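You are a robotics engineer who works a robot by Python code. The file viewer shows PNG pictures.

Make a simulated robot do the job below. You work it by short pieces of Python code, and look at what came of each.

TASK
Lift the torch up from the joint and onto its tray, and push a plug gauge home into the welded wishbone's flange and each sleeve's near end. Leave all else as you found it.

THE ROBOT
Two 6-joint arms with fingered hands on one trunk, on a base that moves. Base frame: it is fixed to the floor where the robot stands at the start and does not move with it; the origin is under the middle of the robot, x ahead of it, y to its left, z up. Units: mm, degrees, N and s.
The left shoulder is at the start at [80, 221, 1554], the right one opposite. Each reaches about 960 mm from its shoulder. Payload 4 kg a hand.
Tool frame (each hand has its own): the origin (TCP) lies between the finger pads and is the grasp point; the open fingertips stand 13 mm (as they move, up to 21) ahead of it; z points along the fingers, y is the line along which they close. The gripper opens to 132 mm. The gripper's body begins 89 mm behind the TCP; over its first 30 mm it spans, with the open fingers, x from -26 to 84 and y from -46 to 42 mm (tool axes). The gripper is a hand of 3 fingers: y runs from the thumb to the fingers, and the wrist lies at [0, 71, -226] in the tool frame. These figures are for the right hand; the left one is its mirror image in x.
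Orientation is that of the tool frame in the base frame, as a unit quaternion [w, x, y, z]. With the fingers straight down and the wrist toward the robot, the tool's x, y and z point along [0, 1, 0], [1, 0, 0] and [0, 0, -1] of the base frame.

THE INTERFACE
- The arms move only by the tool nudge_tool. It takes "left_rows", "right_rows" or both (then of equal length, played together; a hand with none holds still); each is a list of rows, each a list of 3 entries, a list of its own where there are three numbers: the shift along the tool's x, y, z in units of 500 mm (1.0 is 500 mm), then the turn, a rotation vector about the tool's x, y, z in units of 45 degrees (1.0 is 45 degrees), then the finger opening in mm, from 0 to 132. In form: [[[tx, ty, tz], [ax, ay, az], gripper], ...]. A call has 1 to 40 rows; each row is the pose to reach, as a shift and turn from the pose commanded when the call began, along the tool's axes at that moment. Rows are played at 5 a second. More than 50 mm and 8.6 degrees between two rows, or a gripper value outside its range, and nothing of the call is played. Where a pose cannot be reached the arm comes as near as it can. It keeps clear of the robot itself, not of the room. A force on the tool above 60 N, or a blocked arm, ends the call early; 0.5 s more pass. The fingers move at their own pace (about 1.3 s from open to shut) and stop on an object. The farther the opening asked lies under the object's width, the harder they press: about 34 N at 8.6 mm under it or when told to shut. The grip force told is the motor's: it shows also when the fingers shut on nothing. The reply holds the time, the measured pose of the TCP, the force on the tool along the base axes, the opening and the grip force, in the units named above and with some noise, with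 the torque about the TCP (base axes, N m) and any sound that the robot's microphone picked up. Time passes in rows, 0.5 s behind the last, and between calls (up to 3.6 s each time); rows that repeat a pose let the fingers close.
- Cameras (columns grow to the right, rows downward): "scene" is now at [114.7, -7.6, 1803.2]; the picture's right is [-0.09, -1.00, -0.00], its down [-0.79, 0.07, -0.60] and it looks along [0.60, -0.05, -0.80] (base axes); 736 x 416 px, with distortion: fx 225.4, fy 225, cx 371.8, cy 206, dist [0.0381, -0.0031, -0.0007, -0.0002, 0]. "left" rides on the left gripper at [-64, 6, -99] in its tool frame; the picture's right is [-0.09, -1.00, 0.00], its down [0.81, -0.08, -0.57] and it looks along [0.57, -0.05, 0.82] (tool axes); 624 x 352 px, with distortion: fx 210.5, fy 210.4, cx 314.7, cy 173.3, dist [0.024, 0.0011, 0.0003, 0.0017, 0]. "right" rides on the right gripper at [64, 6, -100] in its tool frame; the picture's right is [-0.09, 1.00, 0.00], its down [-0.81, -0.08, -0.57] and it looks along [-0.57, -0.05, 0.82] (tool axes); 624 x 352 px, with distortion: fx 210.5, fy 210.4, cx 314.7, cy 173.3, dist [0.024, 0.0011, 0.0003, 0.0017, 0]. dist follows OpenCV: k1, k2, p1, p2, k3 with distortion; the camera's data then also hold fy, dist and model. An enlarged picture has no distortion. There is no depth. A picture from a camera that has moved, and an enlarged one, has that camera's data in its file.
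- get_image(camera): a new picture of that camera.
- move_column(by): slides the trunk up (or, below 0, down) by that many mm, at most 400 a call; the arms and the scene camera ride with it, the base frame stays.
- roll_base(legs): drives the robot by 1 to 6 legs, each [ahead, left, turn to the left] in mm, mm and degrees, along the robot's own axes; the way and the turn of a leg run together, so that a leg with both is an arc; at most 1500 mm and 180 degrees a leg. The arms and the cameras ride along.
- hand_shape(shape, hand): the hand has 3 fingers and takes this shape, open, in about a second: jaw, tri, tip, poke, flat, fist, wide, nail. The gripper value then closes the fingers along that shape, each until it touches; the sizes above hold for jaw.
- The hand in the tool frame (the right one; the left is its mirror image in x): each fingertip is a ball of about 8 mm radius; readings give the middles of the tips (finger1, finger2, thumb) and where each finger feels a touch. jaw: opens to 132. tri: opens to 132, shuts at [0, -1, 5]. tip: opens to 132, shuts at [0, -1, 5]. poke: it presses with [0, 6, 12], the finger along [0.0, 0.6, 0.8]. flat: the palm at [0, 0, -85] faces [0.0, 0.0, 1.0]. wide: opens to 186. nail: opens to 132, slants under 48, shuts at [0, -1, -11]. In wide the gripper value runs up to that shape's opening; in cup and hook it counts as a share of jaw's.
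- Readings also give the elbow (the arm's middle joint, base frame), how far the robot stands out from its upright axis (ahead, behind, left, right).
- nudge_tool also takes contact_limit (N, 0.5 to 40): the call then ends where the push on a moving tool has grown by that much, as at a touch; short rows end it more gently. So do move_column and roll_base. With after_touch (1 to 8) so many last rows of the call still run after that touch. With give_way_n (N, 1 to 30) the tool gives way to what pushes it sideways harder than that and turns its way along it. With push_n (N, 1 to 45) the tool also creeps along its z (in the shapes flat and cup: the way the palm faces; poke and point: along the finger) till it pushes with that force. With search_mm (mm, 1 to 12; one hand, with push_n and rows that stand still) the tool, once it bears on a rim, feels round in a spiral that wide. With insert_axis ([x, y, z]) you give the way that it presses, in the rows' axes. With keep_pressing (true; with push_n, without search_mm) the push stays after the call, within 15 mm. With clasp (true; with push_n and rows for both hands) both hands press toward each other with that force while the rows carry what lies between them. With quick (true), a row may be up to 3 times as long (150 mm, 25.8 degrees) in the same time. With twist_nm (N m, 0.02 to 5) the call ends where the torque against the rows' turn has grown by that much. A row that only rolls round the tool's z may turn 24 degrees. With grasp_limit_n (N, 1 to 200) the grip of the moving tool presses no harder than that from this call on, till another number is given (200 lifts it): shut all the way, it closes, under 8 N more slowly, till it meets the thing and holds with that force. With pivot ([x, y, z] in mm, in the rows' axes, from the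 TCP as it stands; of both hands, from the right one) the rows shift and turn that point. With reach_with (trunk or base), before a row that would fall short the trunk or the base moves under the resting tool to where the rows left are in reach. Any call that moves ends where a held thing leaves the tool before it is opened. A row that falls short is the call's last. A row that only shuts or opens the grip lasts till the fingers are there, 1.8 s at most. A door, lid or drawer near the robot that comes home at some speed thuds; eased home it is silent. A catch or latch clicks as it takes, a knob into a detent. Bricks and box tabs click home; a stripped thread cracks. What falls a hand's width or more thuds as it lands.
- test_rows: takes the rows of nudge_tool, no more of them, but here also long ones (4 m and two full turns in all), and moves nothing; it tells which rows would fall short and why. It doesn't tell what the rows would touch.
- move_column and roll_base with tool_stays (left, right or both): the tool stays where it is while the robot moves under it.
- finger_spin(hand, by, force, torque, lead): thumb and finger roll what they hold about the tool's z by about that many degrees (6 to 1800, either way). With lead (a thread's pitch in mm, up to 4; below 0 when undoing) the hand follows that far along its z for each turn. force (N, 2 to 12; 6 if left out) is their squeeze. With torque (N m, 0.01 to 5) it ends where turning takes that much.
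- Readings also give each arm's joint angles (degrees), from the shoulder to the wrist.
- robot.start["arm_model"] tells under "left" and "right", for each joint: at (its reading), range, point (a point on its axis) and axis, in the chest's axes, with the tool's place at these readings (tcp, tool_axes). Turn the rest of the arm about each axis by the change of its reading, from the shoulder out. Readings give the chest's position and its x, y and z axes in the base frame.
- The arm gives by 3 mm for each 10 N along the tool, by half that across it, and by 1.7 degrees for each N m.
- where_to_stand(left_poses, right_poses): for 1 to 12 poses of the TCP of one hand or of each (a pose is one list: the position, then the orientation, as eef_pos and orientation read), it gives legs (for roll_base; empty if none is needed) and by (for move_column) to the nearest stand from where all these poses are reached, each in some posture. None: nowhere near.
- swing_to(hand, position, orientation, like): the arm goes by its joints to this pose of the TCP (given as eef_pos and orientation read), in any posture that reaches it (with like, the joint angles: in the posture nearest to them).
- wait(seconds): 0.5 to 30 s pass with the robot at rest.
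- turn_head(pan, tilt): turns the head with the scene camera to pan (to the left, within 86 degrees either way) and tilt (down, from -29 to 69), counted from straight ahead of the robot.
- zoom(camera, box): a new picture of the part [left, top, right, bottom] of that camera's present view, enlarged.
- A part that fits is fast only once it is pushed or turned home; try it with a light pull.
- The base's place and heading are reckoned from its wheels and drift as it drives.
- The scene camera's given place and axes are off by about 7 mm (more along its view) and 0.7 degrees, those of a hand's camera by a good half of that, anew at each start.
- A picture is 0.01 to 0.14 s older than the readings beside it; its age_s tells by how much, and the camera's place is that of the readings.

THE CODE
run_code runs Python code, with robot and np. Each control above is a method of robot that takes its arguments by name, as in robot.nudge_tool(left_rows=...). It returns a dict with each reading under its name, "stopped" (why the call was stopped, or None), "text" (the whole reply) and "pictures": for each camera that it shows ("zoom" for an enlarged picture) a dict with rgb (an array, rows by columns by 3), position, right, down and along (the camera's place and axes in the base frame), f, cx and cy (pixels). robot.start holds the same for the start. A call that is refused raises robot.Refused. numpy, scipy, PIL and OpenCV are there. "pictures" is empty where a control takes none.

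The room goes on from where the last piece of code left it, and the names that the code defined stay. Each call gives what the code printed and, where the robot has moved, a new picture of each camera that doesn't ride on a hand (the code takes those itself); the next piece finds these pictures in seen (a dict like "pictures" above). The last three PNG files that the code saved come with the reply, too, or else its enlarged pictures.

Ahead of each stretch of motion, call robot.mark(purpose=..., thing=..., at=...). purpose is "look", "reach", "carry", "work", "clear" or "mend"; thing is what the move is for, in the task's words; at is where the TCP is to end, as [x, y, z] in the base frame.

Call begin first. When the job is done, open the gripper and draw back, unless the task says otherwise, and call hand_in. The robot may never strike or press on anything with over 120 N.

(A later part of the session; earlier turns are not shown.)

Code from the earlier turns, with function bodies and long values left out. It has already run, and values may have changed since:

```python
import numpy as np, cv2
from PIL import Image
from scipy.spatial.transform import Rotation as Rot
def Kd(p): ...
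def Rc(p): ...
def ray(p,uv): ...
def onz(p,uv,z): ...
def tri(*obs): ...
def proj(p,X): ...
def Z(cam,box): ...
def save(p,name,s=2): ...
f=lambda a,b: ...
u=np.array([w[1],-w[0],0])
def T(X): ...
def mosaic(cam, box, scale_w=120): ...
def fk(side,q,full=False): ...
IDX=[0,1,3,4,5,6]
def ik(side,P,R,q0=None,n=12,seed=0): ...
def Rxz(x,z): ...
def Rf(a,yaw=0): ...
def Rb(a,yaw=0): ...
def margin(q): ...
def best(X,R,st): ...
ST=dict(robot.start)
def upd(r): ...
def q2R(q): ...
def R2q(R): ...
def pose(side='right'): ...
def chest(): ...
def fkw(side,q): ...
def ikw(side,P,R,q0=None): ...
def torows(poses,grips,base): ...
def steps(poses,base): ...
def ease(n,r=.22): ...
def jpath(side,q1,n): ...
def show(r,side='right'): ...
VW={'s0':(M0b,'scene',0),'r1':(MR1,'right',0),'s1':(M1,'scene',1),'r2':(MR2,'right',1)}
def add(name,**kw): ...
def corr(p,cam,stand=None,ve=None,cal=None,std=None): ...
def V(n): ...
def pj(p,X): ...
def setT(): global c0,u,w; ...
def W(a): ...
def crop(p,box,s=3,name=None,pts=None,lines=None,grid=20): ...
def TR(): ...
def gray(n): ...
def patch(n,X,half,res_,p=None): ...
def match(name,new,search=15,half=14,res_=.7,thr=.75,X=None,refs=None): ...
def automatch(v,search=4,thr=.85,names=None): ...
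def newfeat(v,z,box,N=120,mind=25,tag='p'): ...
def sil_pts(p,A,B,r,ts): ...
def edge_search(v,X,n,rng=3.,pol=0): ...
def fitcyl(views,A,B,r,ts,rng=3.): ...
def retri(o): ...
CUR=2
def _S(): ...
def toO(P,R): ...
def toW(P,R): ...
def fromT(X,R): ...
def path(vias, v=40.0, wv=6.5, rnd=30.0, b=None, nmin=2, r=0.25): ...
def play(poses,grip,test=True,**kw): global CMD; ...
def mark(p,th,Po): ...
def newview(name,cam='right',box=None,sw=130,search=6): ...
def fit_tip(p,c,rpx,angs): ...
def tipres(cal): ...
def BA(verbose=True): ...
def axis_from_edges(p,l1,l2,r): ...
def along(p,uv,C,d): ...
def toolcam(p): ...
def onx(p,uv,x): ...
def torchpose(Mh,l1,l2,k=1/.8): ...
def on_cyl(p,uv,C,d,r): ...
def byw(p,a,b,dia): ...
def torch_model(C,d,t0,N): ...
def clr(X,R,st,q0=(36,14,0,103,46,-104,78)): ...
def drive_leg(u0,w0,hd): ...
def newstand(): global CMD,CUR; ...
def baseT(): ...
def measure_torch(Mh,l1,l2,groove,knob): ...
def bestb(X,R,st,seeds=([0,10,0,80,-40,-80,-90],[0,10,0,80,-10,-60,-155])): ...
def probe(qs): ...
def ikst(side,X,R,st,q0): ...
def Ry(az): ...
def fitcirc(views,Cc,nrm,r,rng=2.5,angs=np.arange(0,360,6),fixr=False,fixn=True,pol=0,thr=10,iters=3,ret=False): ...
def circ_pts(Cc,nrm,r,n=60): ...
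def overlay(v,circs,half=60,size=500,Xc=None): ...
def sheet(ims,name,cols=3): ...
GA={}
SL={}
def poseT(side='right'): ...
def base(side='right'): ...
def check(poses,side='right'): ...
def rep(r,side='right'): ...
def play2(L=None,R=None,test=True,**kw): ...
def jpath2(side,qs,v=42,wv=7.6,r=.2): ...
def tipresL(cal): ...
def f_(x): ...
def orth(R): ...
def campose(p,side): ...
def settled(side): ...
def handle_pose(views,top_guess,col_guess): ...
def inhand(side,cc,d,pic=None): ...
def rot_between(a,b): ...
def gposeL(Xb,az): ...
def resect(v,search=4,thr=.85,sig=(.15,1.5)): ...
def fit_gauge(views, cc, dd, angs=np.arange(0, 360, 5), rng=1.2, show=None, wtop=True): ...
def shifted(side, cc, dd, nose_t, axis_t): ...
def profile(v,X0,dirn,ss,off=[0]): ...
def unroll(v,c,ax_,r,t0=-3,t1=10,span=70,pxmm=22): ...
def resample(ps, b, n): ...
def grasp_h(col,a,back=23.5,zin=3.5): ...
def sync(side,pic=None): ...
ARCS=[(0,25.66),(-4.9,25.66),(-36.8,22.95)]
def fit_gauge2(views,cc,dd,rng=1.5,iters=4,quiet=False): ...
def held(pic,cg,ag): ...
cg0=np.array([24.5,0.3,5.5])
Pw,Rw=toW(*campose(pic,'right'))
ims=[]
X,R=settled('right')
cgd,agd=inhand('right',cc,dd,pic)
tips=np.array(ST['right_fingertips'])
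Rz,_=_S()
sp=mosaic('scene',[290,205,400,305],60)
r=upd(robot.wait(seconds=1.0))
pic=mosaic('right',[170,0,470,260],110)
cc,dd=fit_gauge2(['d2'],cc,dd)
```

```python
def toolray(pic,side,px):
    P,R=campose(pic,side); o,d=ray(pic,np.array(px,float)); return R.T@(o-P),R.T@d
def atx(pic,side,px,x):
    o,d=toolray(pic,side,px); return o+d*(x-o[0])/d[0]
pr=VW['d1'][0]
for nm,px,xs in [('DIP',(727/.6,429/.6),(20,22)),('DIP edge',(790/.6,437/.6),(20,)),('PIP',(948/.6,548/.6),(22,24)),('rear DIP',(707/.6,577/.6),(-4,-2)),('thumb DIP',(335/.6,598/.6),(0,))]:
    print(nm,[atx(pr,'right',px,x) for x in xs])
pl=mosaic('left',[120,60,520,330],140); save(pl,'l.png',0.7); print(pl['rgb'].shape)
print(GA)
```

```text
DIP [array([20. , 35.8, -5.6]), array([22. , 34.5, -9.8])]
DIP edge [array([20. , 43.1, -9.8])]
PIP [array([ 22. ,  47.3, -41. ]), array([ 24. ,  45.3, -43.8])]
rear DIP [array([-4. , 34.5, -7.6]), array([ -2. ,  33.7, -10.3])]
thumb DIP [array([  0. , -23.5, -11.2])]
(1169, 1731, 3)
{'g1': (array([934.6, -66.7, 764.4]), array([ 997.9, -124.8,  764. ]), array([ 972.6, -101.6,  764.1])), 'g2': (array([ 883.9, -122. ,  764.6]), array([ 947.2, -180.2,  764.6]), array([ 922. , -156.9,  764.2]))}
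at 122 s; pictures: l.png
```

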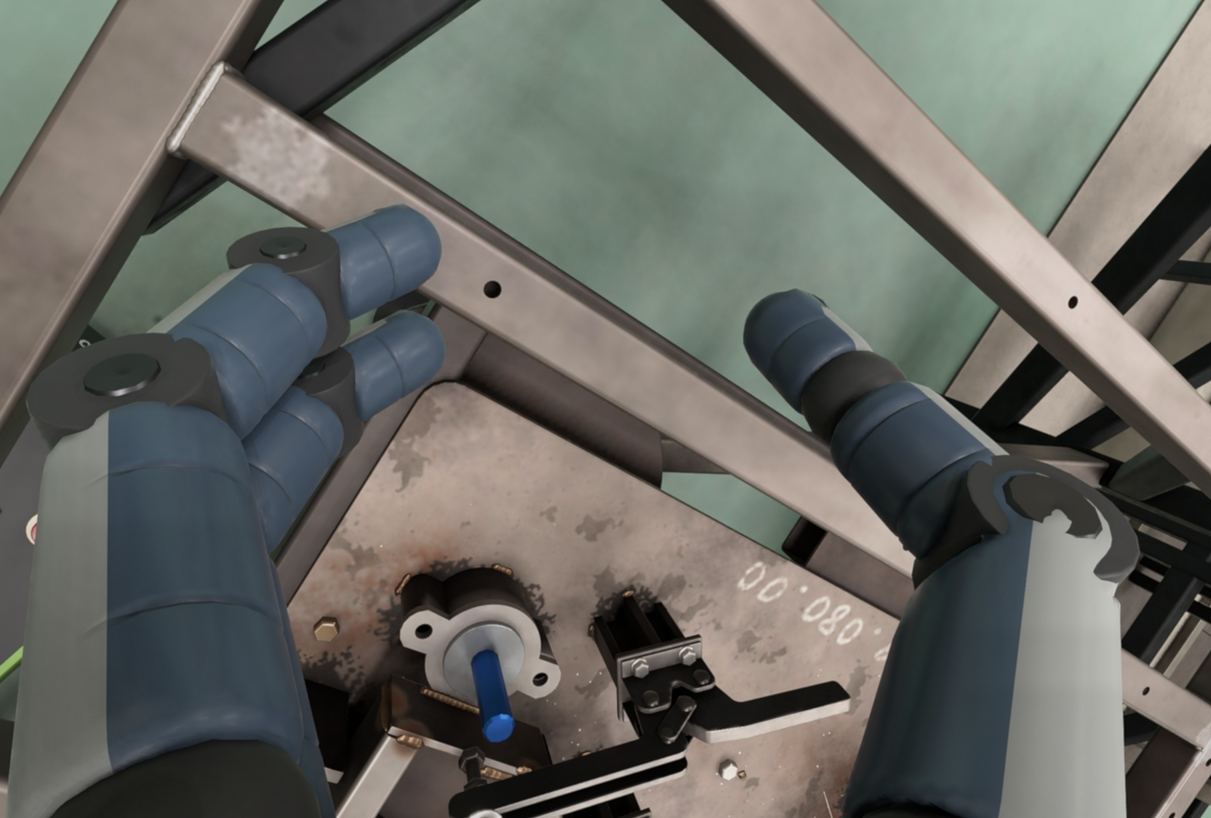

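```python
for nm,px,xs in [('DIP',(283/.7,248/.7),(-20,-22)),('PIP',(122/.7,375/.7),(-22,-24)),('thumb DIP',(852/.7,392/.7),(0,)),('thumb PIP',(1050/.7,505/.7),(-10,-12))]:
    print(nm,[atx(pl,'left',px,x) for x in xs])
def RM(a,roll): return Rot.from_euler('x',-roll,degrees=True).as_matrix()@Rf(a)   # roll>0: hand leans to the left (+w)
print(RM(2,20))
def graspM(colT,a,roll,back=9.7,yo=6.0,z0=5.2):
    R=RM(a,roll); A_=np.array(colT)+np.array([-back,0,0]); return A_+R[:,1]*yo-R[:,2]*z0,R
q0=np.array(ST['right_joint angles'])
for g in ('g1','g2'):
  for roll in (0,10,20,25):
    X,R=graspM(T(GA[g][2]),2,roll); q,e=ikw('right',*fromT(X,R),q0=q0)
    q2,e2=ikw('right',*fromT(X+[0,0,40],R),q0=q)
    print(g,roll,X,q[IDX],'%.1f'%e,q2[IDX],'%.1f'%e2)
for uu in (486,528.8):
    X,R=graspM([uu,25.6,704.5],3,0); q,e=ikw('right',*fromT(X,R),q0=q0); print(X,q[IDX],e)
# clearance of the front finger's DIP from g2's collar
for roll in (0,10,15,20,25):
  for yt in (27,31,34):
    R=RM(2,roll); X,_=graspM([0,0,0],2,roll); out=[]
    for (y,z,r_) in [(yt,5.4,8),(yt+19,-8.5,9.5),(yt+28,-42,12)]:
        p=X+R@np.array([12,y,z]); out.append(np.hypot(p[1]+75,p[2])-25.66-r_)
    print(roll,yt,np.round(out,1))
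```

```text
DIP [array([-20. ,  44. , -19.5]), array([-22. ,  42.3, -23.1])]
PIP [array([-22. ,  46.8, -50.3]), array([-24. ,  44.9, -52.7])]
thumb DIP [array([  0. , -42.6, -15.8])]
thumb PIP [array([-10. , -52.5, -47.6]), array([-12. , -50.3, -49.6])]
[[ 1.   0.   0. ]
 [ 0.  -0.9 -0.3]
 [ 0.   0.3 -0.9]]
g1 0 [ 365.8 -118.4  769.3] [-26.2 -20.6 116.8  39.1 -87.  100.4] 0.0 [-26.2 -20.2 123.2  39.1 -92.3 104.7] 0.0
g1 10 [ 365.8 -117.4  770.3] [-35.3 -18.9 117.3  27.8 -86.6 109.4] 0.0 [-35.3 -18.3 123.5  27.8 -92.7 112.5] 0.0
g1 20 [ 365.8 -116.3  771.1] [-43.7 -16.3 115.7  17.1 -88.6 117.6] 0.0 [-43.6 -15.6 121.8  17.2 -95.1 119.6] 0.0
g1 25 [ 365.8 -115.7  771.4] [-47.4 -14.7 114.1  12.1 -90.2 121.1] 0.0 [-47.4 -14.  120.2  12.2 -96.9 122.5] 0.0
g2 0 [ 365.8 -193.4  769.4] [ -8.8 -20.8 117.   40.4 -98.1  87. ] 0.0 [  -8.8  -20.5  123.4   41.3 -103.3   91.5] 0.0
g2 10 [ 365.8 -192.4  770.4] [-18.4 -21.1 118.9  30.1 -94.2  94.5] 0.0 [ -18.4  -20.6  125.2   30.5 -100.1   97.9] 0.0
g2 20 [ 365.8 -191.2  771.2] [-28.2 -20.3 118.7  19.4 -92.5 102.7] 0.0 [-28.2 -19.7 124.9  19.6 -99.  105. ] 0.0
g2 25 [ 365.8 -190.6  771.5] [-32.8 -19.5 117.9  14.1 -92.5 106.8] 0.0 [-32.8 -18.9 124.1  14.2 -99.2 108.5] 0.0
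[476.   19.6 709.7] [-43.6   2.5  85.3  36.5 -68.9 108.5] 8.688003391796252e-14
[518.8  19.6 709.7] [-41.    8.6  77.7  37.4 -69.4 105.4] 2.9508553248995505e-13
0 27 [ 8.3 -8.2 11.9]
0 31 [  4.3 -11.5  11. ]
0 34 [  1.3 -13.8  10.4]
10 27 [ 9.3 -0.3 24.3]
10 31 [ 5.5 -2.7 23.6]
10 34 [ 2.7 -4.2 23.2]
15 27 [10.4  4.1 30.3]
15 31 [ 6.9  2.2 29.8]
15 34 [ 4.3  1.  29.5]
20 27 [11.9  8.7 36.2]
20 31 [ 8.6  7.2 35.8]
20 34 [ 6.3  6.2 35.6]
25 27 [13.7 13.4 41.9]
25 31 [10.8 12.2 41.7]
25 34 [ 8.8 11.5 41.6]
at 122 s; pictures: none, as the robot has not moved
```

```python
for nm,px,xs in [('rear DIP',(313/.7,368/.7),(4,2,0)),('front tip',(400/.7,246/.7),(-11.6,)),('rear tip',(410/.7,345/.7),(12,)),('thumb tip',(785/.7,332/.7),(-.5,))]:
    print(nm,[atx(pl,'left',px,x) for x in xs])
for nm,px,xs in [('front tip',(592/.6,443/.6),(12.3,)),('rear tip',(600/.6,568/.6),(-11.8,)),('thumb tip',(428/.6,525/.6),(0,))]:
    print(nm,[atx(pr,'right',px,x) for x in xs])
for j in robot.start['arm_model']['right']['joints'] if 'joints' in robot.start['arm_model']['right'] else []: print(j)
print(robot.start['arm_model']['right'])
```

```text
rear DIP [array([  4. ,  45.2, -14.9]), array([  2. ,  44. , -17.4]), array([  0. ,  42.8, -19.8])]
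front tip [array([-11.6,  33.6,  -0.2])]
rear tip [array([12. , 34.5,  4.3])]
thumb tip [array([ -0.5, -35.1,   0. ])]
front tip [array([12.3, 18.7, 10. ])]
rear tip [array([-11.8,  19.7,   8.2])]
thumb tip [array([  0. , -10.3,   8.6])]
{'at': [4.82, 20.08, 0.0, 54.59, -3.4, -114.41, -5.11], 'range': [[-107.0, 107.0], [-66.0, 124.0], [0.0, 0.0], [2.0, 147.0], [-164.0, 164.0], [-115.0, 115.0], [-172.0, 172.0]], 'point': [[74.9, -220.2, 104.1], [75.2, -220.2, 0.5], [114.0, -223.5, -105.1], [240.0, -234.2, -338.2], [335.4, -242.2, -403.4], [559.1, -261.1, -464.3], [514.4, -261.1, -518.1]], 'axis': [[0.0031, -0.0004, -1.0], [-0.0841, -0.9965, 0.0001], [0.0, 0.0, 0.0], [-0.0841, -0.9965, 0.0001], [0.9618, -0.0812, -0.2615], [-0.0685, -0.996, 0.0573], [-0.6389, -0.0004, -0.7693]], 'slides': [False, False, False, False, False, False, False], 'tcp': [489.6, -261.2, -690.2], 'tool_axes': [[0.0, 1.0, -0.0005], [1.0, 0.0, 0.0051], [0.0051, -0.0005, -1.0]]}
at 122 s; pictures: none, as the robot has not moved
```

```python
Xg,Rg=graspM(T(GA['g1'][2]),2,17)
Xp=Xg+np.array([-4,0,0])
b=base('right'); Pw,Rw=toW(*b); X0,R0=T(Pw),TR().T@Rw; print(X0)
Xd=np.array([X0[0]+.3,-112.0,768.8])
p1=path([fromT(Xd,R0)],v=5,wv=6,b=b,r=.3)
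p2=path([fromT(Xd+[3,-4,1.5],RM(3,11)),fromT(Xp,Rg)],v=6,wv=5,rnd=5,b=p1[-1],r=.3)
poses=p1+[p1[-1]]*2+p2
grip=[0]*len(p1)+[0,48]+[48]*len(p2)
check(poses,'right')
for P,R in poses: print(T(toW(P,R)[0]))
mark('mend','plug gauge for the near sleeve',poses[-1][0])
r=play2(R=(poses,grip))
pic=mosaic('right',[170,0,470,260],110); VW['d3']=(pic,'right',CUR)
cc,dd=fit_gauge2(['d3'],GA['g1'][2].copy(),-u.copy()); cg,ag=inhand('right',cc,dd,pic); print(ST['right_fingertips'])
save(pic,'d3.png',0.6)
```

```text
[ 350.4 -111.5  783.8]
rows 11 steps [4.9 4.5] ik err 0.0 min margin 26 [-28.9 -24.  121.1  38.3 -84.5 101.8] last [-41.6 -17.7 116.8  20.1 -87.5 115.5]
[ 350.5 -111.6  781.1]
[ 350.6 -111.8  776.3]
[ 350.7 -111.9  771.4]
[ 350.7 -112.   768.8]
[ 350.7 -112.   768.8]
[ 350.7 -112.   768.8]
[ 351.3 -112.8  769.1]
[ 352.5 -114.4  769.7]
[ 354.9 -115.7  770.3]
[ 359.3 -116.4  770.7]
[ 361.8 -116.6  770.8]
right t 126.1 stop None | T [ 363.8 -118.3  769.4] F [0.4 0.1 0.1] M [-0.01, -0.01, -0.01] w 48.1 gf 0.1 q [-41.7 -18.2 117.2  20.2 -87.2 115.5]
    off cmd [ 2.  -1.6 -1.4] [0.42, -0.06, 0.06]
collar [376.39, -111.79, 763.32] yaw -0.11 pitch -0.12 nose [416.39, -111.87, 763.23] inl 157 / 216
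collar in tool [12.4 -6.7  3.7] axis in tool [-0.999, -0.001, -0.039] tilt T (deg u,w) [-89.8, 0.1]
[[11.9, 32.0, 5.2], [-12.2, 32.5, 5.4], [0.5, -32.6, 3.3]]
at 126 s; pictures: scene, d3.png
```

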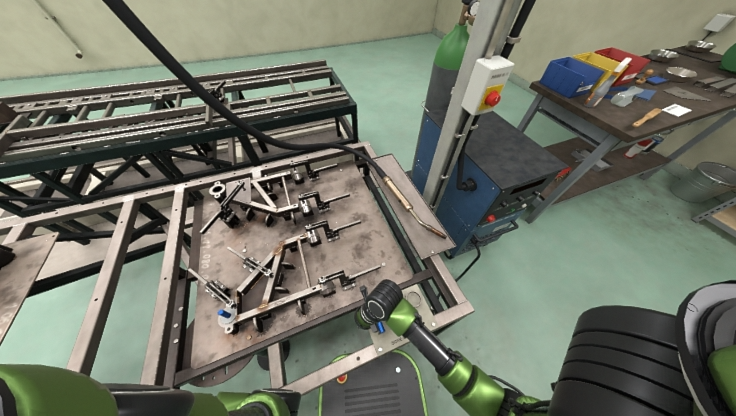

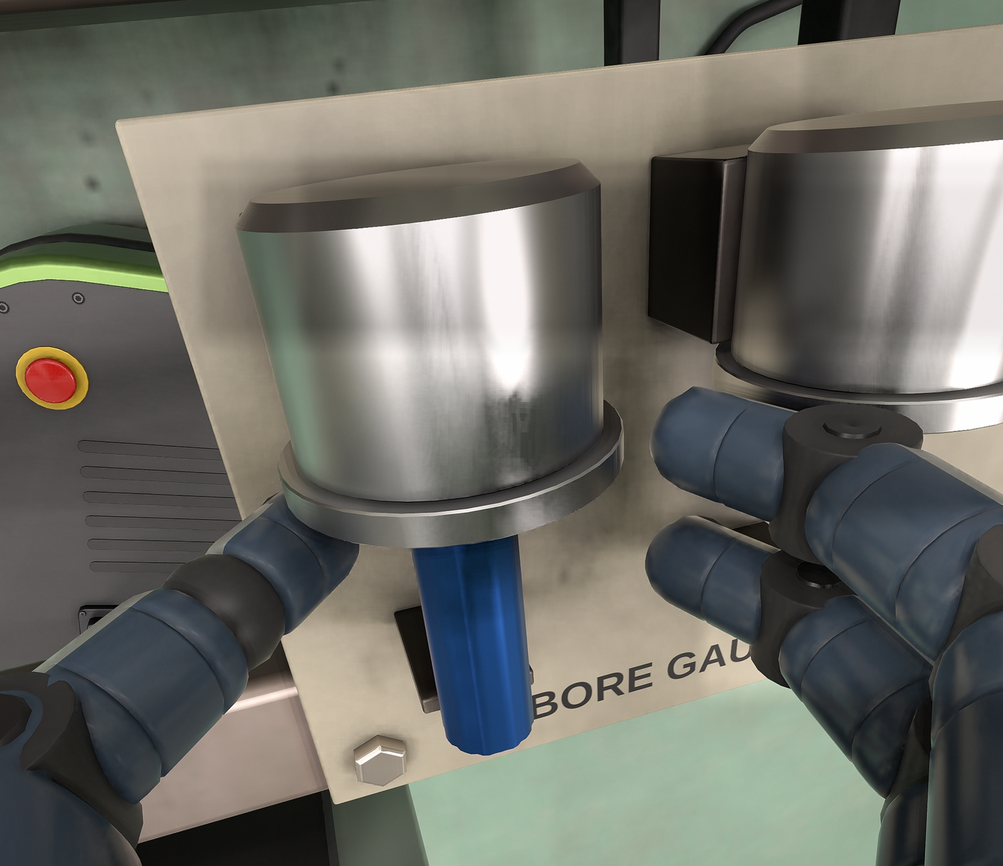

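```python
from PIL import ImageDraw
def draw_tips(pic,side='right',tips=None,extra=[],s=0.6,name='t.png'):
    P,R=campose(pic,side); im=Image.fromarray(pic['rgb']); dr=ImageDraw.Draw(im)
    tips=np.array(ST[side+'_fingertips']) if tips is None else tips
    for t_ in tips:
        Xw=P+R@t_; c=pj(pic,Xw)[0]; o=Xw-pic['position']; dist=np.linalg.norm(o); o/=dist
        e1=np.cross(o,pic['down']); e1/=np.linalg.norm(e1); e2=np.cross(o,e1)
        pts=pj(pic,np.array([Xw+8*(np.cos(a)*e1+np.sin(a)*e2) for a in np.linspace(0,6.283,40)]))
        dr.line([tuple(p) for p in pts],fill=(255,255,0),width=2); dr.ellipse([c[0]-3,c[1]-3,c[0]+3,c[1]+3],fill=(255,0,0))
    for C_,n_,r_ in extra:
        Co,_=toO(C_,np.eye(3)); _,Rn=toO(C_,np.eye(3)); no=Rn@n_
        pts=pj(pic,circ_pts(Co,no,r_,n=60))
        for p in pts: dr.ellipse([p[0]-2,p[1]-2,p[0]+2,p[1]+2],fill=(0,255,0))
    im.resize((int(im.width*s),int(im.height*s)),Image.LANCZOS).save(name)
draw_tips(pic,extra=[(cc,dd,25.66),(cc-dd*4.9,dd,25.66),(cc-dd*36.8,dd,22.95),(cc+dd*56,dd,8.85)])
```

```text
at 126 s; pictures: t.png
```

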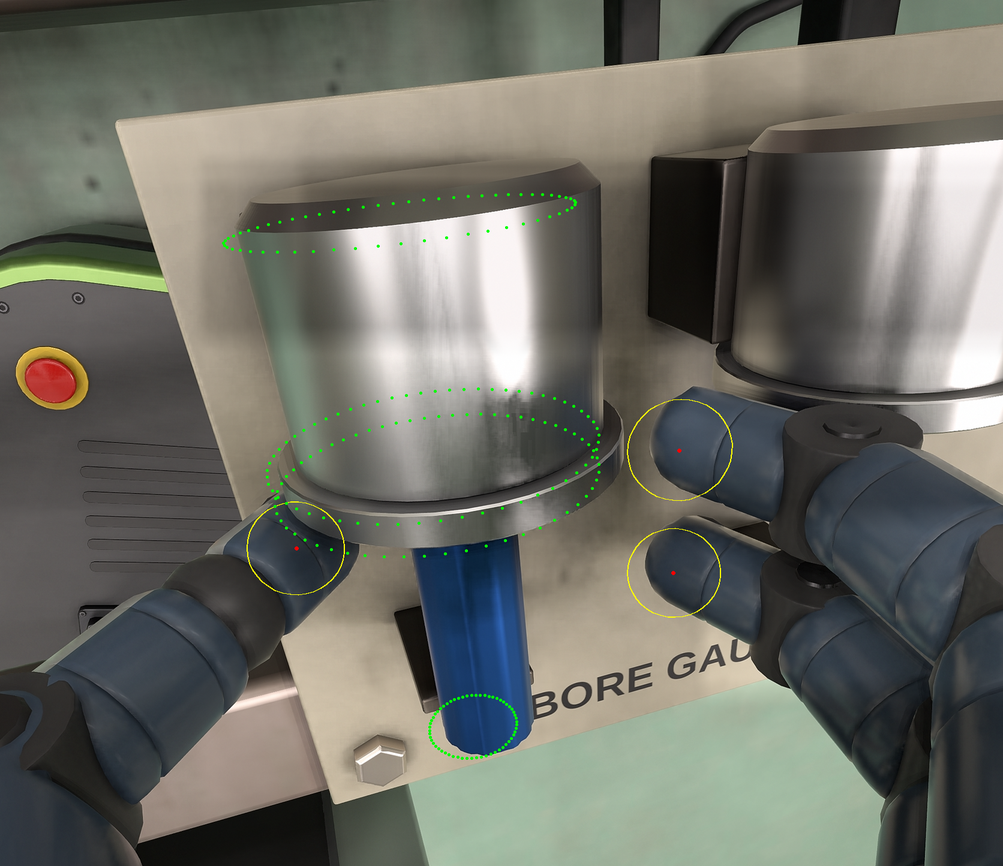

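```python
def draw_tips(v,side='right',tips=None,extra=[],s=0.6,name='t.png'):
    pic=VW[v][0]; p=V(v); P,R=toW(*campose(pic,side)); im=Image.fromarray(pic['rgb']); dr=ImageDraw.Draw(im)
    tips=np.array(ST[side+'_fingertips']) if tips is None else tips
    for t_ in tips:
        Xw=P+R@t_; c=pj(p,Xw)[0]; o=Xw-p['position']; dist=np.linalg.norm(o); o/=dist
        e1=np.cross(o,p['down']); e1/=np.linalg.norm(e1); e2=np.cross(o,e1)
        pts=pj(p,np.array([Xw+8*(np.cos(a)*e1+np.sin(a)*e2) for a in np.linspace(0,6.283,40)]))
        dr.line([tuple(q) for q in pts],fill=(255,255,0),width=2); dr.ellipse([c[0]-3,c[1]-3,c[0]+3,c[1]+3],fill=(255,0,0))
    for C_,n_,r_ in extra:
        pts=pj(p,circ_pts(C_,n_,r_,n=60))
        for q in pts: dr.ellipse([q[0]-2,q[1]-2,q[0]+2,q[1]+2],fill=(0,255,0))
    im.resize((int(im.width*s),int(im.height*s)),Image.LANCZOS).save(name)
def gcirc(cc,dd): return [(cc,dd,25.66),(cc-dd*4.9,dd,25.66),(cc-dd*36.8,dd,22.95),(cc+dd*56,dd,8.85)]
draw_tips('d3',extra=gcirc(cc,dd))
```

```text
at 126 s; pictures: t.png
```

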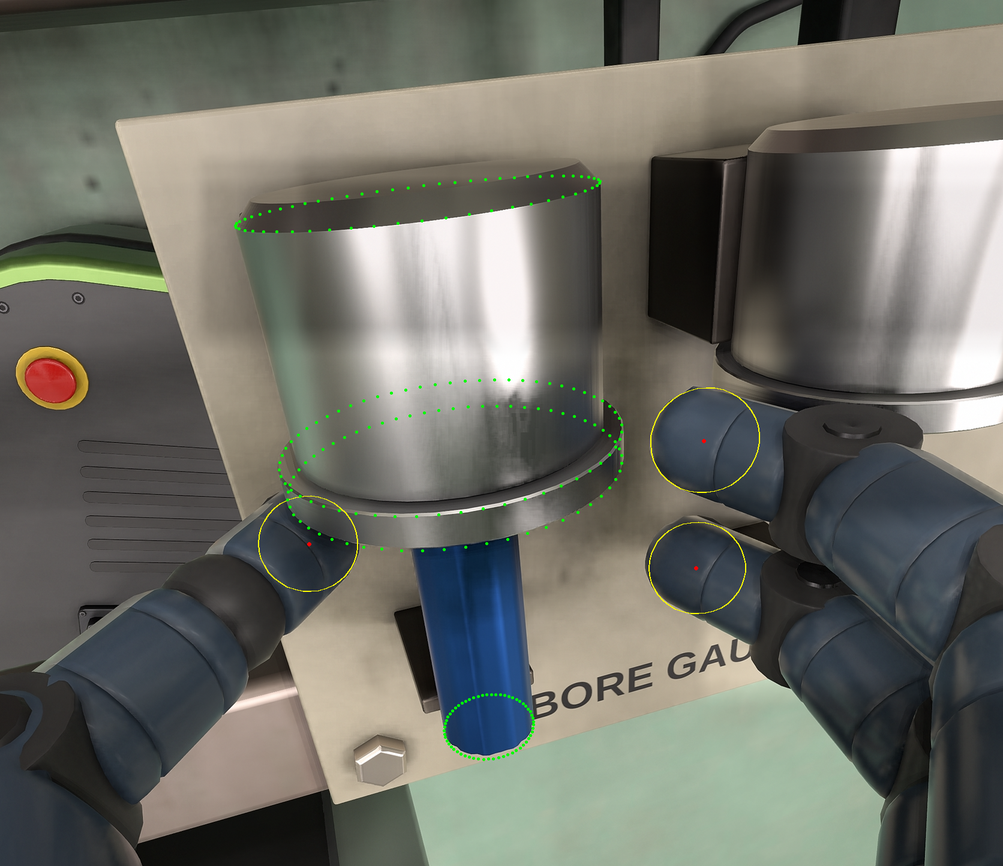

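```python
b=base('right'); tgt=(b[0]+b[1]@np.array([2.8,-0.7,-1.9]),b[1])
poses=[tgt]*5; grip=[48,44,0,0,0]
mark('reach','plug gauge for the near sleeve',tgt[0])
r=play2(R=(poses,grip),grasp_limit_n=5)
print(ST['right_fingertips'],r.get('right_touch'))
pic=mosaic('right',[170,0,470,260],110); VW['d4']=(pic,'right',CUR)
cc,dd=fit_gauge2(['d4'],cc,dd); cg,ag=inhand('right',cc,dd,pic)
draw_tips('d4',extra=gcirc(cc,dd))
```

```text
right t 128.6 stop None | T [ 366.3 -115.6  770.4] F [0.9 1.1 0.1] M [0.02, 0.03, -0.02] w 22.4 gf 4.7 q [-41.8 -17.7 117.2  20.3 -87.5 115.7]
    off cmd [ 1.7 -0.2 -2.2] [0.42, -0.06, 0.06]
    {'left_mean force': [0.1, -0.12, -0.01], 'right_mean force': [-0.05, -0.2, 0.08], 'right_touch': [[11.5, 20.1, 6.1], [-11.4, 2.9, 6.0], [-0.3, -14.3, 4.8]]}
[[12.2, 27.0, 4.8], [-11.8, 10.3, 6.9], [0.7, -22.0, 3.8]] [[11.5, 20.1, 6.1], [-11.4, 2.9, 6.0], [-0.3, -14.3, 4.8]]
collar [376.02, -112.04, 763.57] yaw -0.15 pitch -0.01 nose [416.02, -112.15, 763.56] inl 145 / 215
collar in tool [10.  -5.7  6.2] axis in tool [-0.999, -0.003, -0.039] tilt T (deg u,w) [-89.9, 0.1]
at 129 s; pictures: scene, t.png
```

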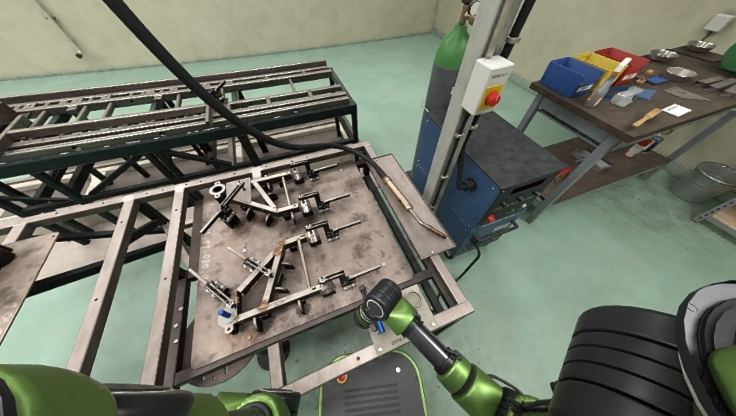

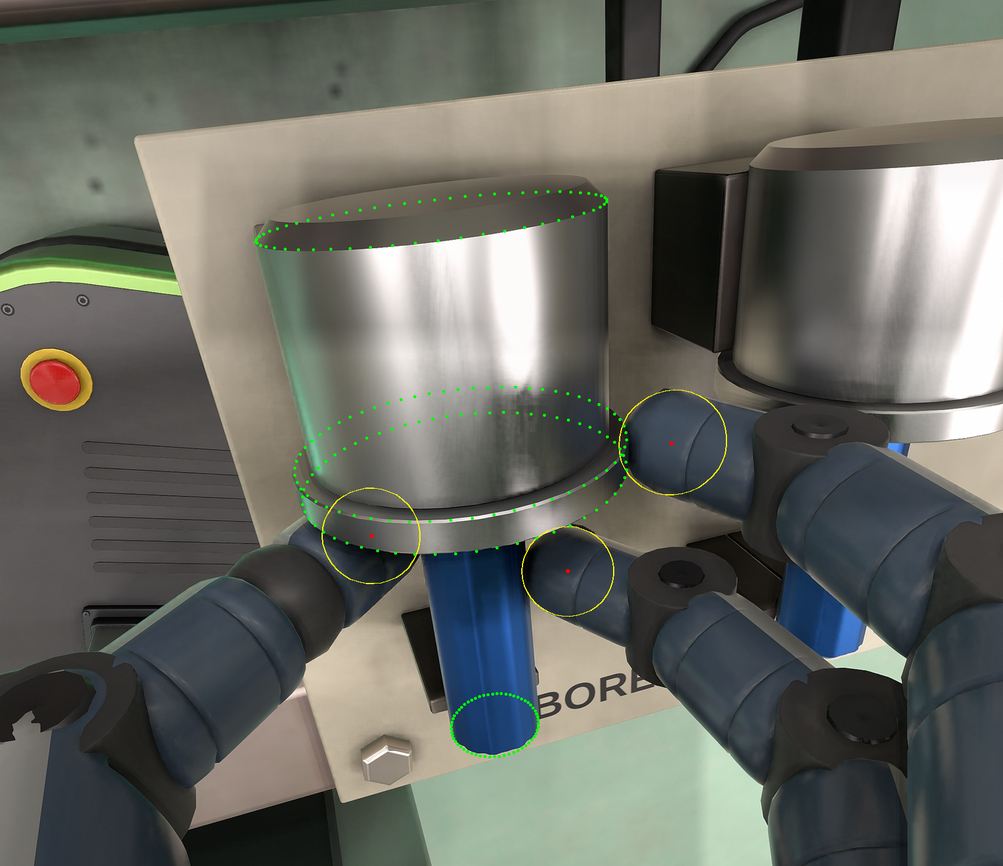

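```python
b=base('right'); up=(b[0]+np.array([0,0,16.]),b[1])
p=path([up],v=6,b=b,r=.3)
poses=[b]*3+p
mark('carry','plug gauge for the near sleeve',up[0])
r=play2(R=(poses,[0]*len(poses)),grasp_limit_n=200)
print(ST['right_fingertips'],r.get('right_touch'))
pic=mosaic('right',[170,0,470,260],110); VW['d5']=(pic,'right',CUR)
cc,dd=held(pic,cg,ag)
cc,dd=fit_gauge2(['d5'],cc,dd,rng=2.5,iters=5); cg,ag=inhand('right',cc,dd,pic)
draw_tips('d5',extra=gcirc(cc,dd))
```

```text
right t 130.5 stop None | T [ 365.6 -116.5  786.3] F [ 0.1  1.5 -5.8] M [-0.01, 0.1, 0.04] w 21.5 gf 33.7 q [-41.7 -17.7 119.7  20.2 -90.2 116.6]
    off cmd [ 1.1 -1.1 -2.3] [0.23, 0.13, 0.13]
    {'right_touch': [[11.0, 18.6, 4.7], [-12.0, 3.8, 5.3], [-0.6, -14.2, 4.3]]}
[[11.8, 24.1, 4.8], [-12.5, 8.0, 4.7], [-0.1, -18.8, 2.8]] [[11.0, 18.6, 4.7], [-12.0, 3.8, 5.3], [-0.6, -14.2, 4.3]]
collar [379.49, -112.49, 782.52] yaw -0.10 pitch -1.53 nose [419.48, -112.55, 781.45] inl 105 / 161
collar in tool [14.2 -5.1  1.9] axis in tool [-0.998, 0.004, -0.06] tilt T (deg u,w) [-88.5, 0.1]
at 130 s; pictures: scene, t.png
```

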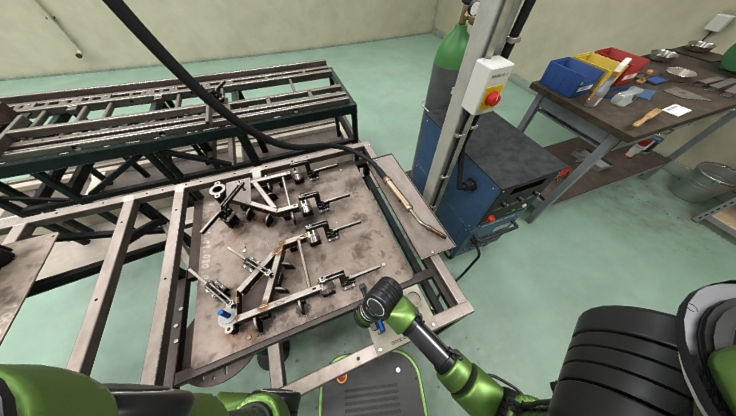

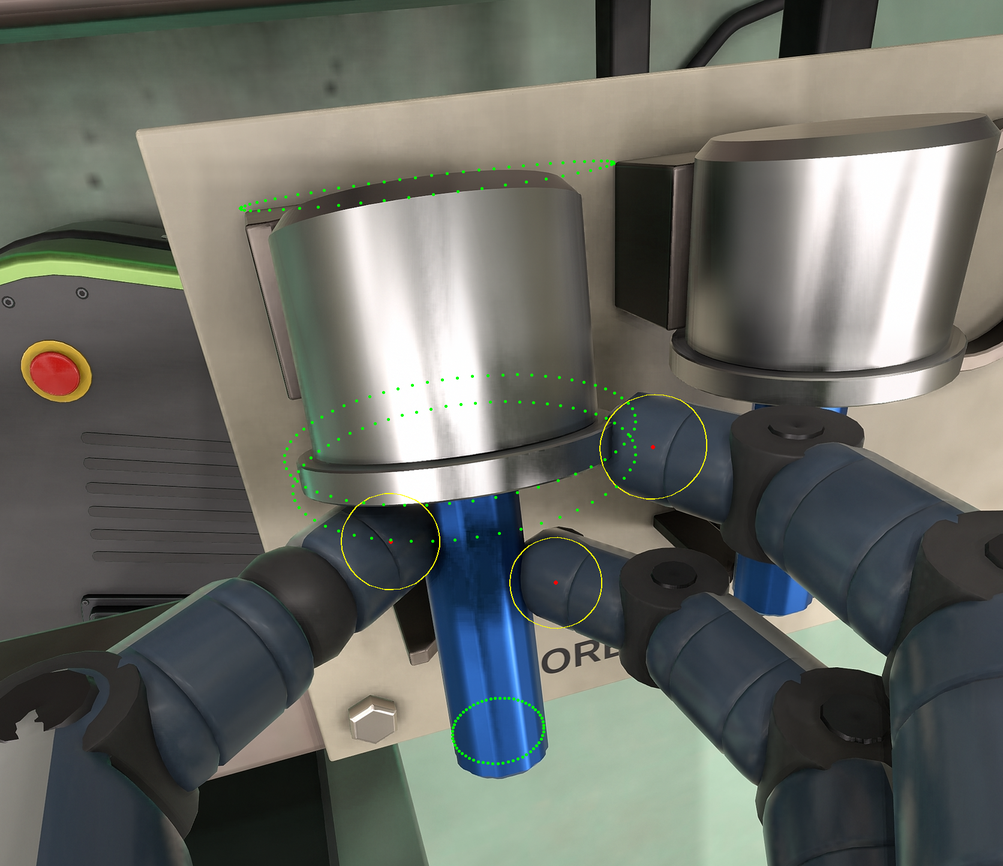

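```python
def score(v,cc,dd):
    p=V(v); tot=0;n=0; e1=np.cross(dd,[0,0,1.]); e1/=np.linalg.norm(e1)
    for t,rr in ARCS:
        Cc=cc+dd*t; o=p['position']-Cc; o-=dd*(o@dd); o/=np.linalg.norm(o); n2=np.cross(dd,o)
        for a in np.radians(np.linspace(-62,62,24)):
            nn=np.cos(a)*o+np.sin(a)*n2; e=edge_search(v,Cc+rr*nn,dd,.5); n+=1
            if e and e[1]>4: tot+=1
    for t0,t1,rr in [(-35,-10,22.95),(8,52,8.85)]:
        for X,nn in sil_pts(p,cc+dd*t0,cc+dd*t1,rr,np.linspace(0,1,20)):
            e=edge_search(v,X,nn,.5); n+=1
            if e and e[1]>4: tot+=1
    return tot,n
def fit_scan(v,cg,ag,dps=(0,4,8,12,16,20),piv=(0,-5.5,5)):
    pic=VW[v][0]; Pw,Rw=toW(*campose(pic,'right')); piv=np.array(piv,float); res=[]
    for dp in dps:
        Rp=Rot.from_euler('y',-dp,degrees=True).as_matrix()
        try: c2,d2=fit_gauge2([v],Pw+Rw@(piv+Rp@(cg-piv)),Rw@Rp@ag,rng=2.0,iters=5,quiet=True)
        except Exception as e: continue
        res.append((score(v,c2,d2)[0],dp,c2,d2))
    print([(a,b) for a,b,_,_ in res]); _,_,c2,d2=max(res,key=lambda a:a[0])
    return fit_gauge2([v],c2,d2,rng=.8,iters=2)
cgM,agM=np.array([10.,-5.7,6.2]),np.array([-0.999,-0.003,-0.039])
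cc,dd=fit_scan('d5',cgM,agM); cg,ag=inhand('right',cc,dd,pic)
draw_tips('d5',extra=gcirc(cc,dd))
for t in np.array(ST['right_fingertips']):
    v=t-cg; ax=v@ag; rad=v-ax*ag; print('axial behind collar %.1f'%ax,'radial',rad,np.linalg.norm(rad))
```

```text
[(107, 0), (109, 4), (115, 8), (149, 12), (149, 16), (132, 20)]
collar [374.35, -113.77, 774.06] yaw -1.98 pitch -13.88 nose [413.16, -115.11, 764.46] inl 159 / 211
collar in tool [ 8.8 -6.3 10.2] axis in tool [-0.962, 0.035, -0.272] tilt T (deg u,w) [-76.0, 1.9]
axial behind collar -0.3 radial [ 2.7 30.4 -5.5] 31.014556694271338
axial behind collar 22.5 radial [ 0.3 13.5  0.6] 13.536460935414697
axial behind collar 10.2 radial [  0.8 -12.9  -4.6] 13.682031960100481
at 130 s; pictures: t.png
```

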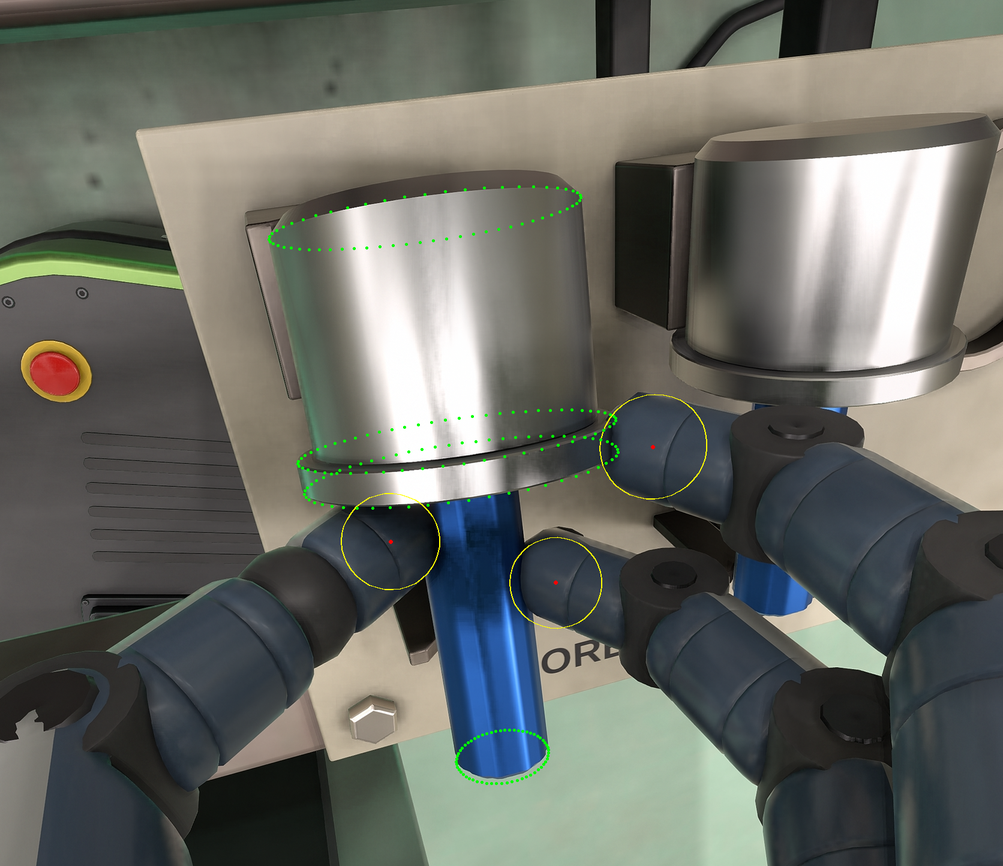

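```python
r=upd(robot.wait(seconds=1.0)); rep(r,'right'); print(ST['right_fingertips'],r['right_ft_torque'])
pic=mosaic('right',[170,0,470,260],110); VW['d6']=(pic,'right',CUR)
cc,dd=fit_scan('d6',cg,ag,dps=(0,3,6)); cg,ag=inhand('right',cc,dd,pic)
draw_tips('d6',extra=gcirc(cc,dd))
for t in np.array(ST['right_fingertips']):
    v=t-cg; ax=v@ag; rad=v-ax*ag; print('axial behind collar %.1f'%ax,'radial',rad,np.linalg.norm(rad))
```

```text
right t 131.5 stop None | T [ 365.5 -116.4  786.4] F [-0.3  0.3 -4.8] M [-0.01, 0.09, 0.05] w 21.5 gf 33.5 q [-41.8 -17.7 119.7  20.2 -90.2 116.6]
    off cmd [ 1.  -1.1 -2.2] [0.23, 0.13, 0.13]
    {'left_mean force': [-0.04, -0.04, 0.16], 'right_mean force': [0.48, 0.34, -5.0], 'right_touch': [[10.9, 18.1, 5.0], [-11.5, 4.5, 4.8], [-0.8, -13.5, 4.2]]}
[[11.8, 24.1, 4.8], [-12.5, 8.0, 4.7], [-0.1, -18.8, 2.8]] [0.05, 0.07, 0.05]
[(148, 0), (149, 3), (148, 6)]
collar [374.24, -113.68, 774.09] yaw -1.96 pitch -13.99 nose [413.03, -115.01, 764.42] inl 159 / 210
collar in tool [ 8.8 -6.3 10.2] axis in tool [-0.961, 0.036, -0.274] tilt T (deg u,w) [-75.9, 1.9]
axial behind collar -0.3 radial [ 2.7 30.4 -5.5] 31.028620338118625
axial behind collar 22.5 radial [ 0.3 13.5  0.6] 13.512060300286644
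axial behind collar 10.2 radial [  0.8 -12.9  -4.7] 13.707854667441193
at 131 s; pictures: scene, t.png
```

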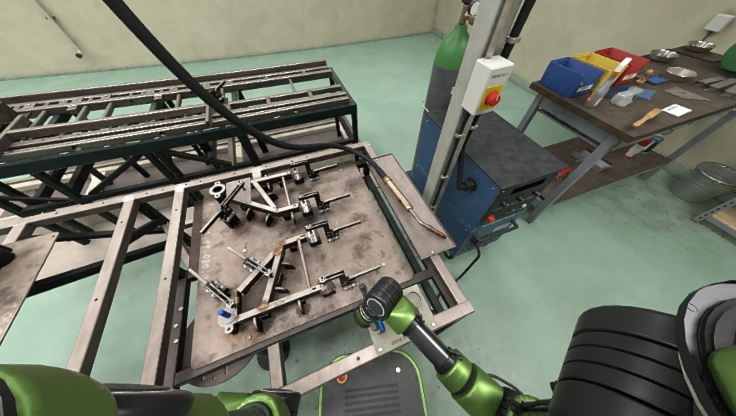

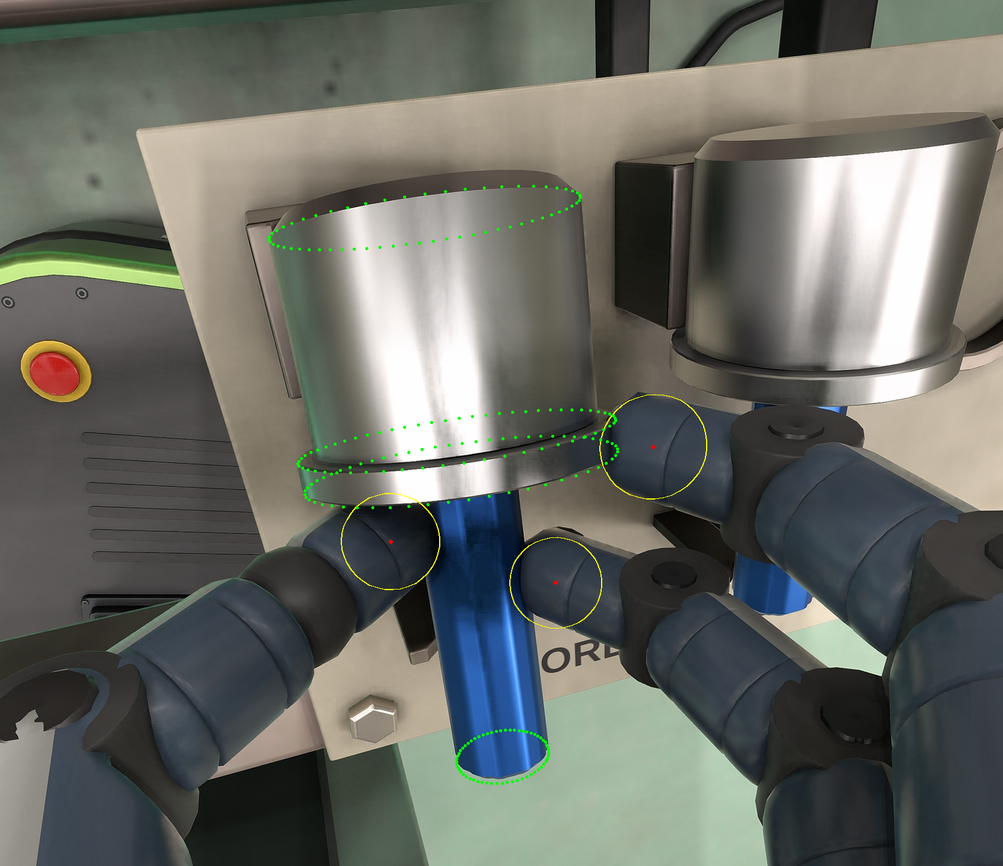

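```python
b=base('right'); dn=(b[0]+np.array([0,0,-16.3]),b[1])
p1=path([dn],v=6,b=b,r=.3)
# at dn the collar lay at tool (10,-5.7,6.0); wanted in the end (-1.5,3,5.9) with the hand at a=4
Rn=dn[1]@Rot.from_euler('y',2,degrees=True).as_matrix()
colO=dn[0]+dn[1]@np.array([10.,-5.7,6.0])
print(TR().T@toW(dn[0],Rn)[1][:,2],RM(4,17)[:,2])
mid=(colO-Rn@np.array([8.5,1.,5.9]),Rn); end=(colO-Rn@np.array([0.5,3.,5.7]),Rn)
p2=path([mid,end],v=6,wv=5,rnd=4,b=dn,r=.3)
poses=p1+[dn]*2+p2; grip=[0]*len(p1)+[0,44]+[54]+[62]*(len(p2)-1)
for (P,R),g_ in zip(poses,grip): print(R.T@(colO-P),g_)
```

```text
[ 0.1 -0.3 -1. ] [ 0.1 -0.3 -1. ]
[ 9.6 -9.6 18.9] 0
[ 9.7 -8.1 13.8] 0
[ 9.9 -6.5  8.7] 0
[10.  -5.7  6. ] 0
[10.  -5.7  6. ] 0
[10.  -5.7  6. ] 44
[ 9.4 -3.1  6. ] 54
[7.3 0.6 5.9] 62
[3.1 2.4 5.8] 62
[0.5 3.  5.7] 62
at 131 s; pictures: none, as the robot has not moved
```

```python
end=(colO-Rn@np.array([-1.3,3.,5.7]),Rn)
p2=path([mid,end],v=6.5,wv=5,rnd=4,b=dn,r=.3)
poses=p1+[dn]*2+p2; grip=[0]*len(p1)+[0,44]+[54]+[62]*(len(p2)-1)
for (P,R),g_ in zip(poses[5:],grip[5:]): print(R.T@(colO-P),g_)
mark('mend','plug gauge for the near sleeve',end[0])
r=play2(R=(poses,grip))
pic=mosaic('right',[170,0,470,260],110); VW['d7']=(pic,'right',CUR)
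cc,dd=fit_gauge2(['d7'],GA['g1'][2].copy(),-u.copy(),rng=2.5,iters=5); cg,ag=inhand('right',cc,dd,pic); print(ST['right_fingertips'])
draw_tips('d7',extra=gcirc(cc,dd))
```

```text
[10.  -5.7  6. ] 44
[ 9.4 -2.8  6. ] 54
[6.6 1.  5.9] 62
[1.6 2.4 5.8] 62
[-1.3  3.   5.7] 62
right t 134.6 stop None | T [ 375.5 -107.8  767.7] F [ 0.5 -0.7  0.3] M [-0.03, 0.04, 0.01] w 61.1 gf 0.0 q [-43.3 -16.7 115.9  19.  -85.6 115.9]
    off cmd [-0.1 -0.8 -2.1] [-0.13, 0.11, 0.04]
collar [375.71, -111.45, 763.51] yaw 0.55 pitch 1.24 nose [415.7, -111.07, 764.38] inl 153 / 211
collar in tool [-0.1  2.4  5.4] axis in tool [-0.999, 0.003, -0.044] tilt T (deg u,w) [-88.6, -0.5]
[[12.2, 39.2, 5.6], [-11.8, 39.4, 5.2], [-0.3, -40.6, 4.6]]
at 135 s; pictures: scene, t.png
```

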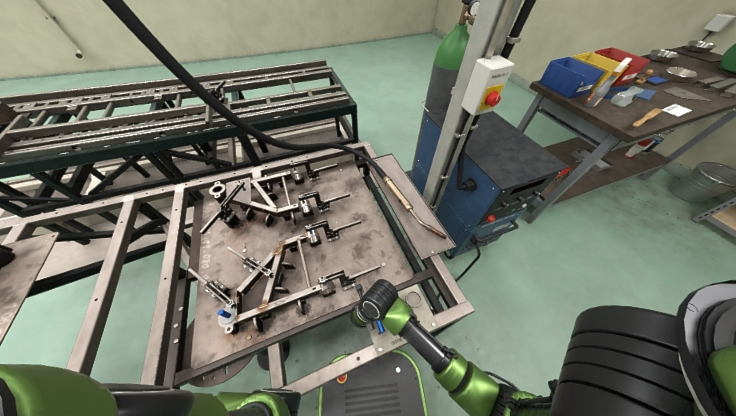

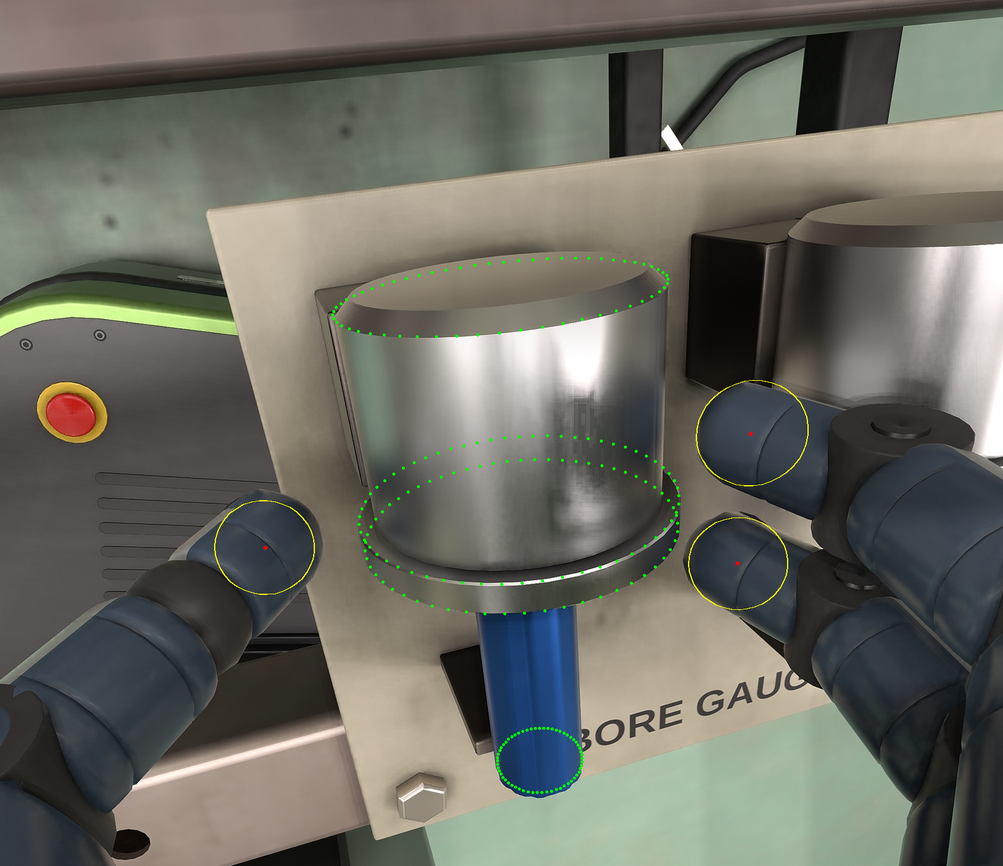

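```python
b=base('right'); tgt=(b[0]+b[1]@np.array([1.6,-0.3,-0.3]),b[1])
mark('reach','plug gauge for the near sleeve',tgt[0])
r=play2(R=([tgt]*4,[58,0,0,0]),grasp_limit_n=5)
print(ST['right_fingertips'],r.get('right_touch'))
pic=mosaic('right',[170,0,470,260],110); VW['d8']=(pic,'right',CUR)
cc,dd=fit_gauge2(['d8'],cc,-u.copy()); cg,ag=inhand('right',cc,dd,pic)
draw_tips('d8',extra=gcirc(cc,dd))
def tiprel(cg,ag):
    for t in np.array(ST['right_fingertips']):
        v=t-cg; ax=v@ag; rad=v-ax*ag; print('  ahead of collar back %.1f'%-ax,'radial',rad,'%.1f'%np.linalg.norm(rad))
tiprel(cg,ag)
```

```text
right t 136.7 stop None | T [ 378.1 -108.   768.2] F [ 0.2 -1.  -0.1] M [-0.03, 0.04, 0.0] w 38.3 gf 4.5 q [-43.2 -16.4 115.6  19.  -85.8 115.8]
    off cmd [ 0.9 -1.3 -1.9] [-0.13, 0.11, 0.04]
    {'left_mean force': [-0.04, -0.34, -0.17], 'right_mean force': [-0.02, -0.11, 0.39], 'right_touch': [[11.1, 25.4, 5.3], [-12.4, 12.1, 6.0], [-0.7, -23.4, 3.2]]}
[[11.9, 32.1, 4.8], [-12.1, 17.7, 4.7], [0.1, -30.2, 4.2]] [[11.1, 25.4, 5.3], [-12.4, 12.1, 6.0], [-0.7, -23.4, 3.2]]
collar [378.43, -112.39, 765.0] yaw 1.49 pitch 3.12 nose [418.36, -111.35, 767.18] inl 125 / 205
collar in tool [-0.9  2.6  4.6] axis in tool [-1.0, 0.009, -0.009] tilt T (deg u,w) [-86.5, -1.5]
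  ahead of collar back 12.6 radial [ 0.3 29.6  0. ] 29.6
  ahead of collar back -11.3 radial [ 0.1 15.   0.2] 15.0
  ahead of collar back 1.3 radial [ -0.3 -32.8  -0.4] 32.8
at 137 s; pictures: scene, t.png
```

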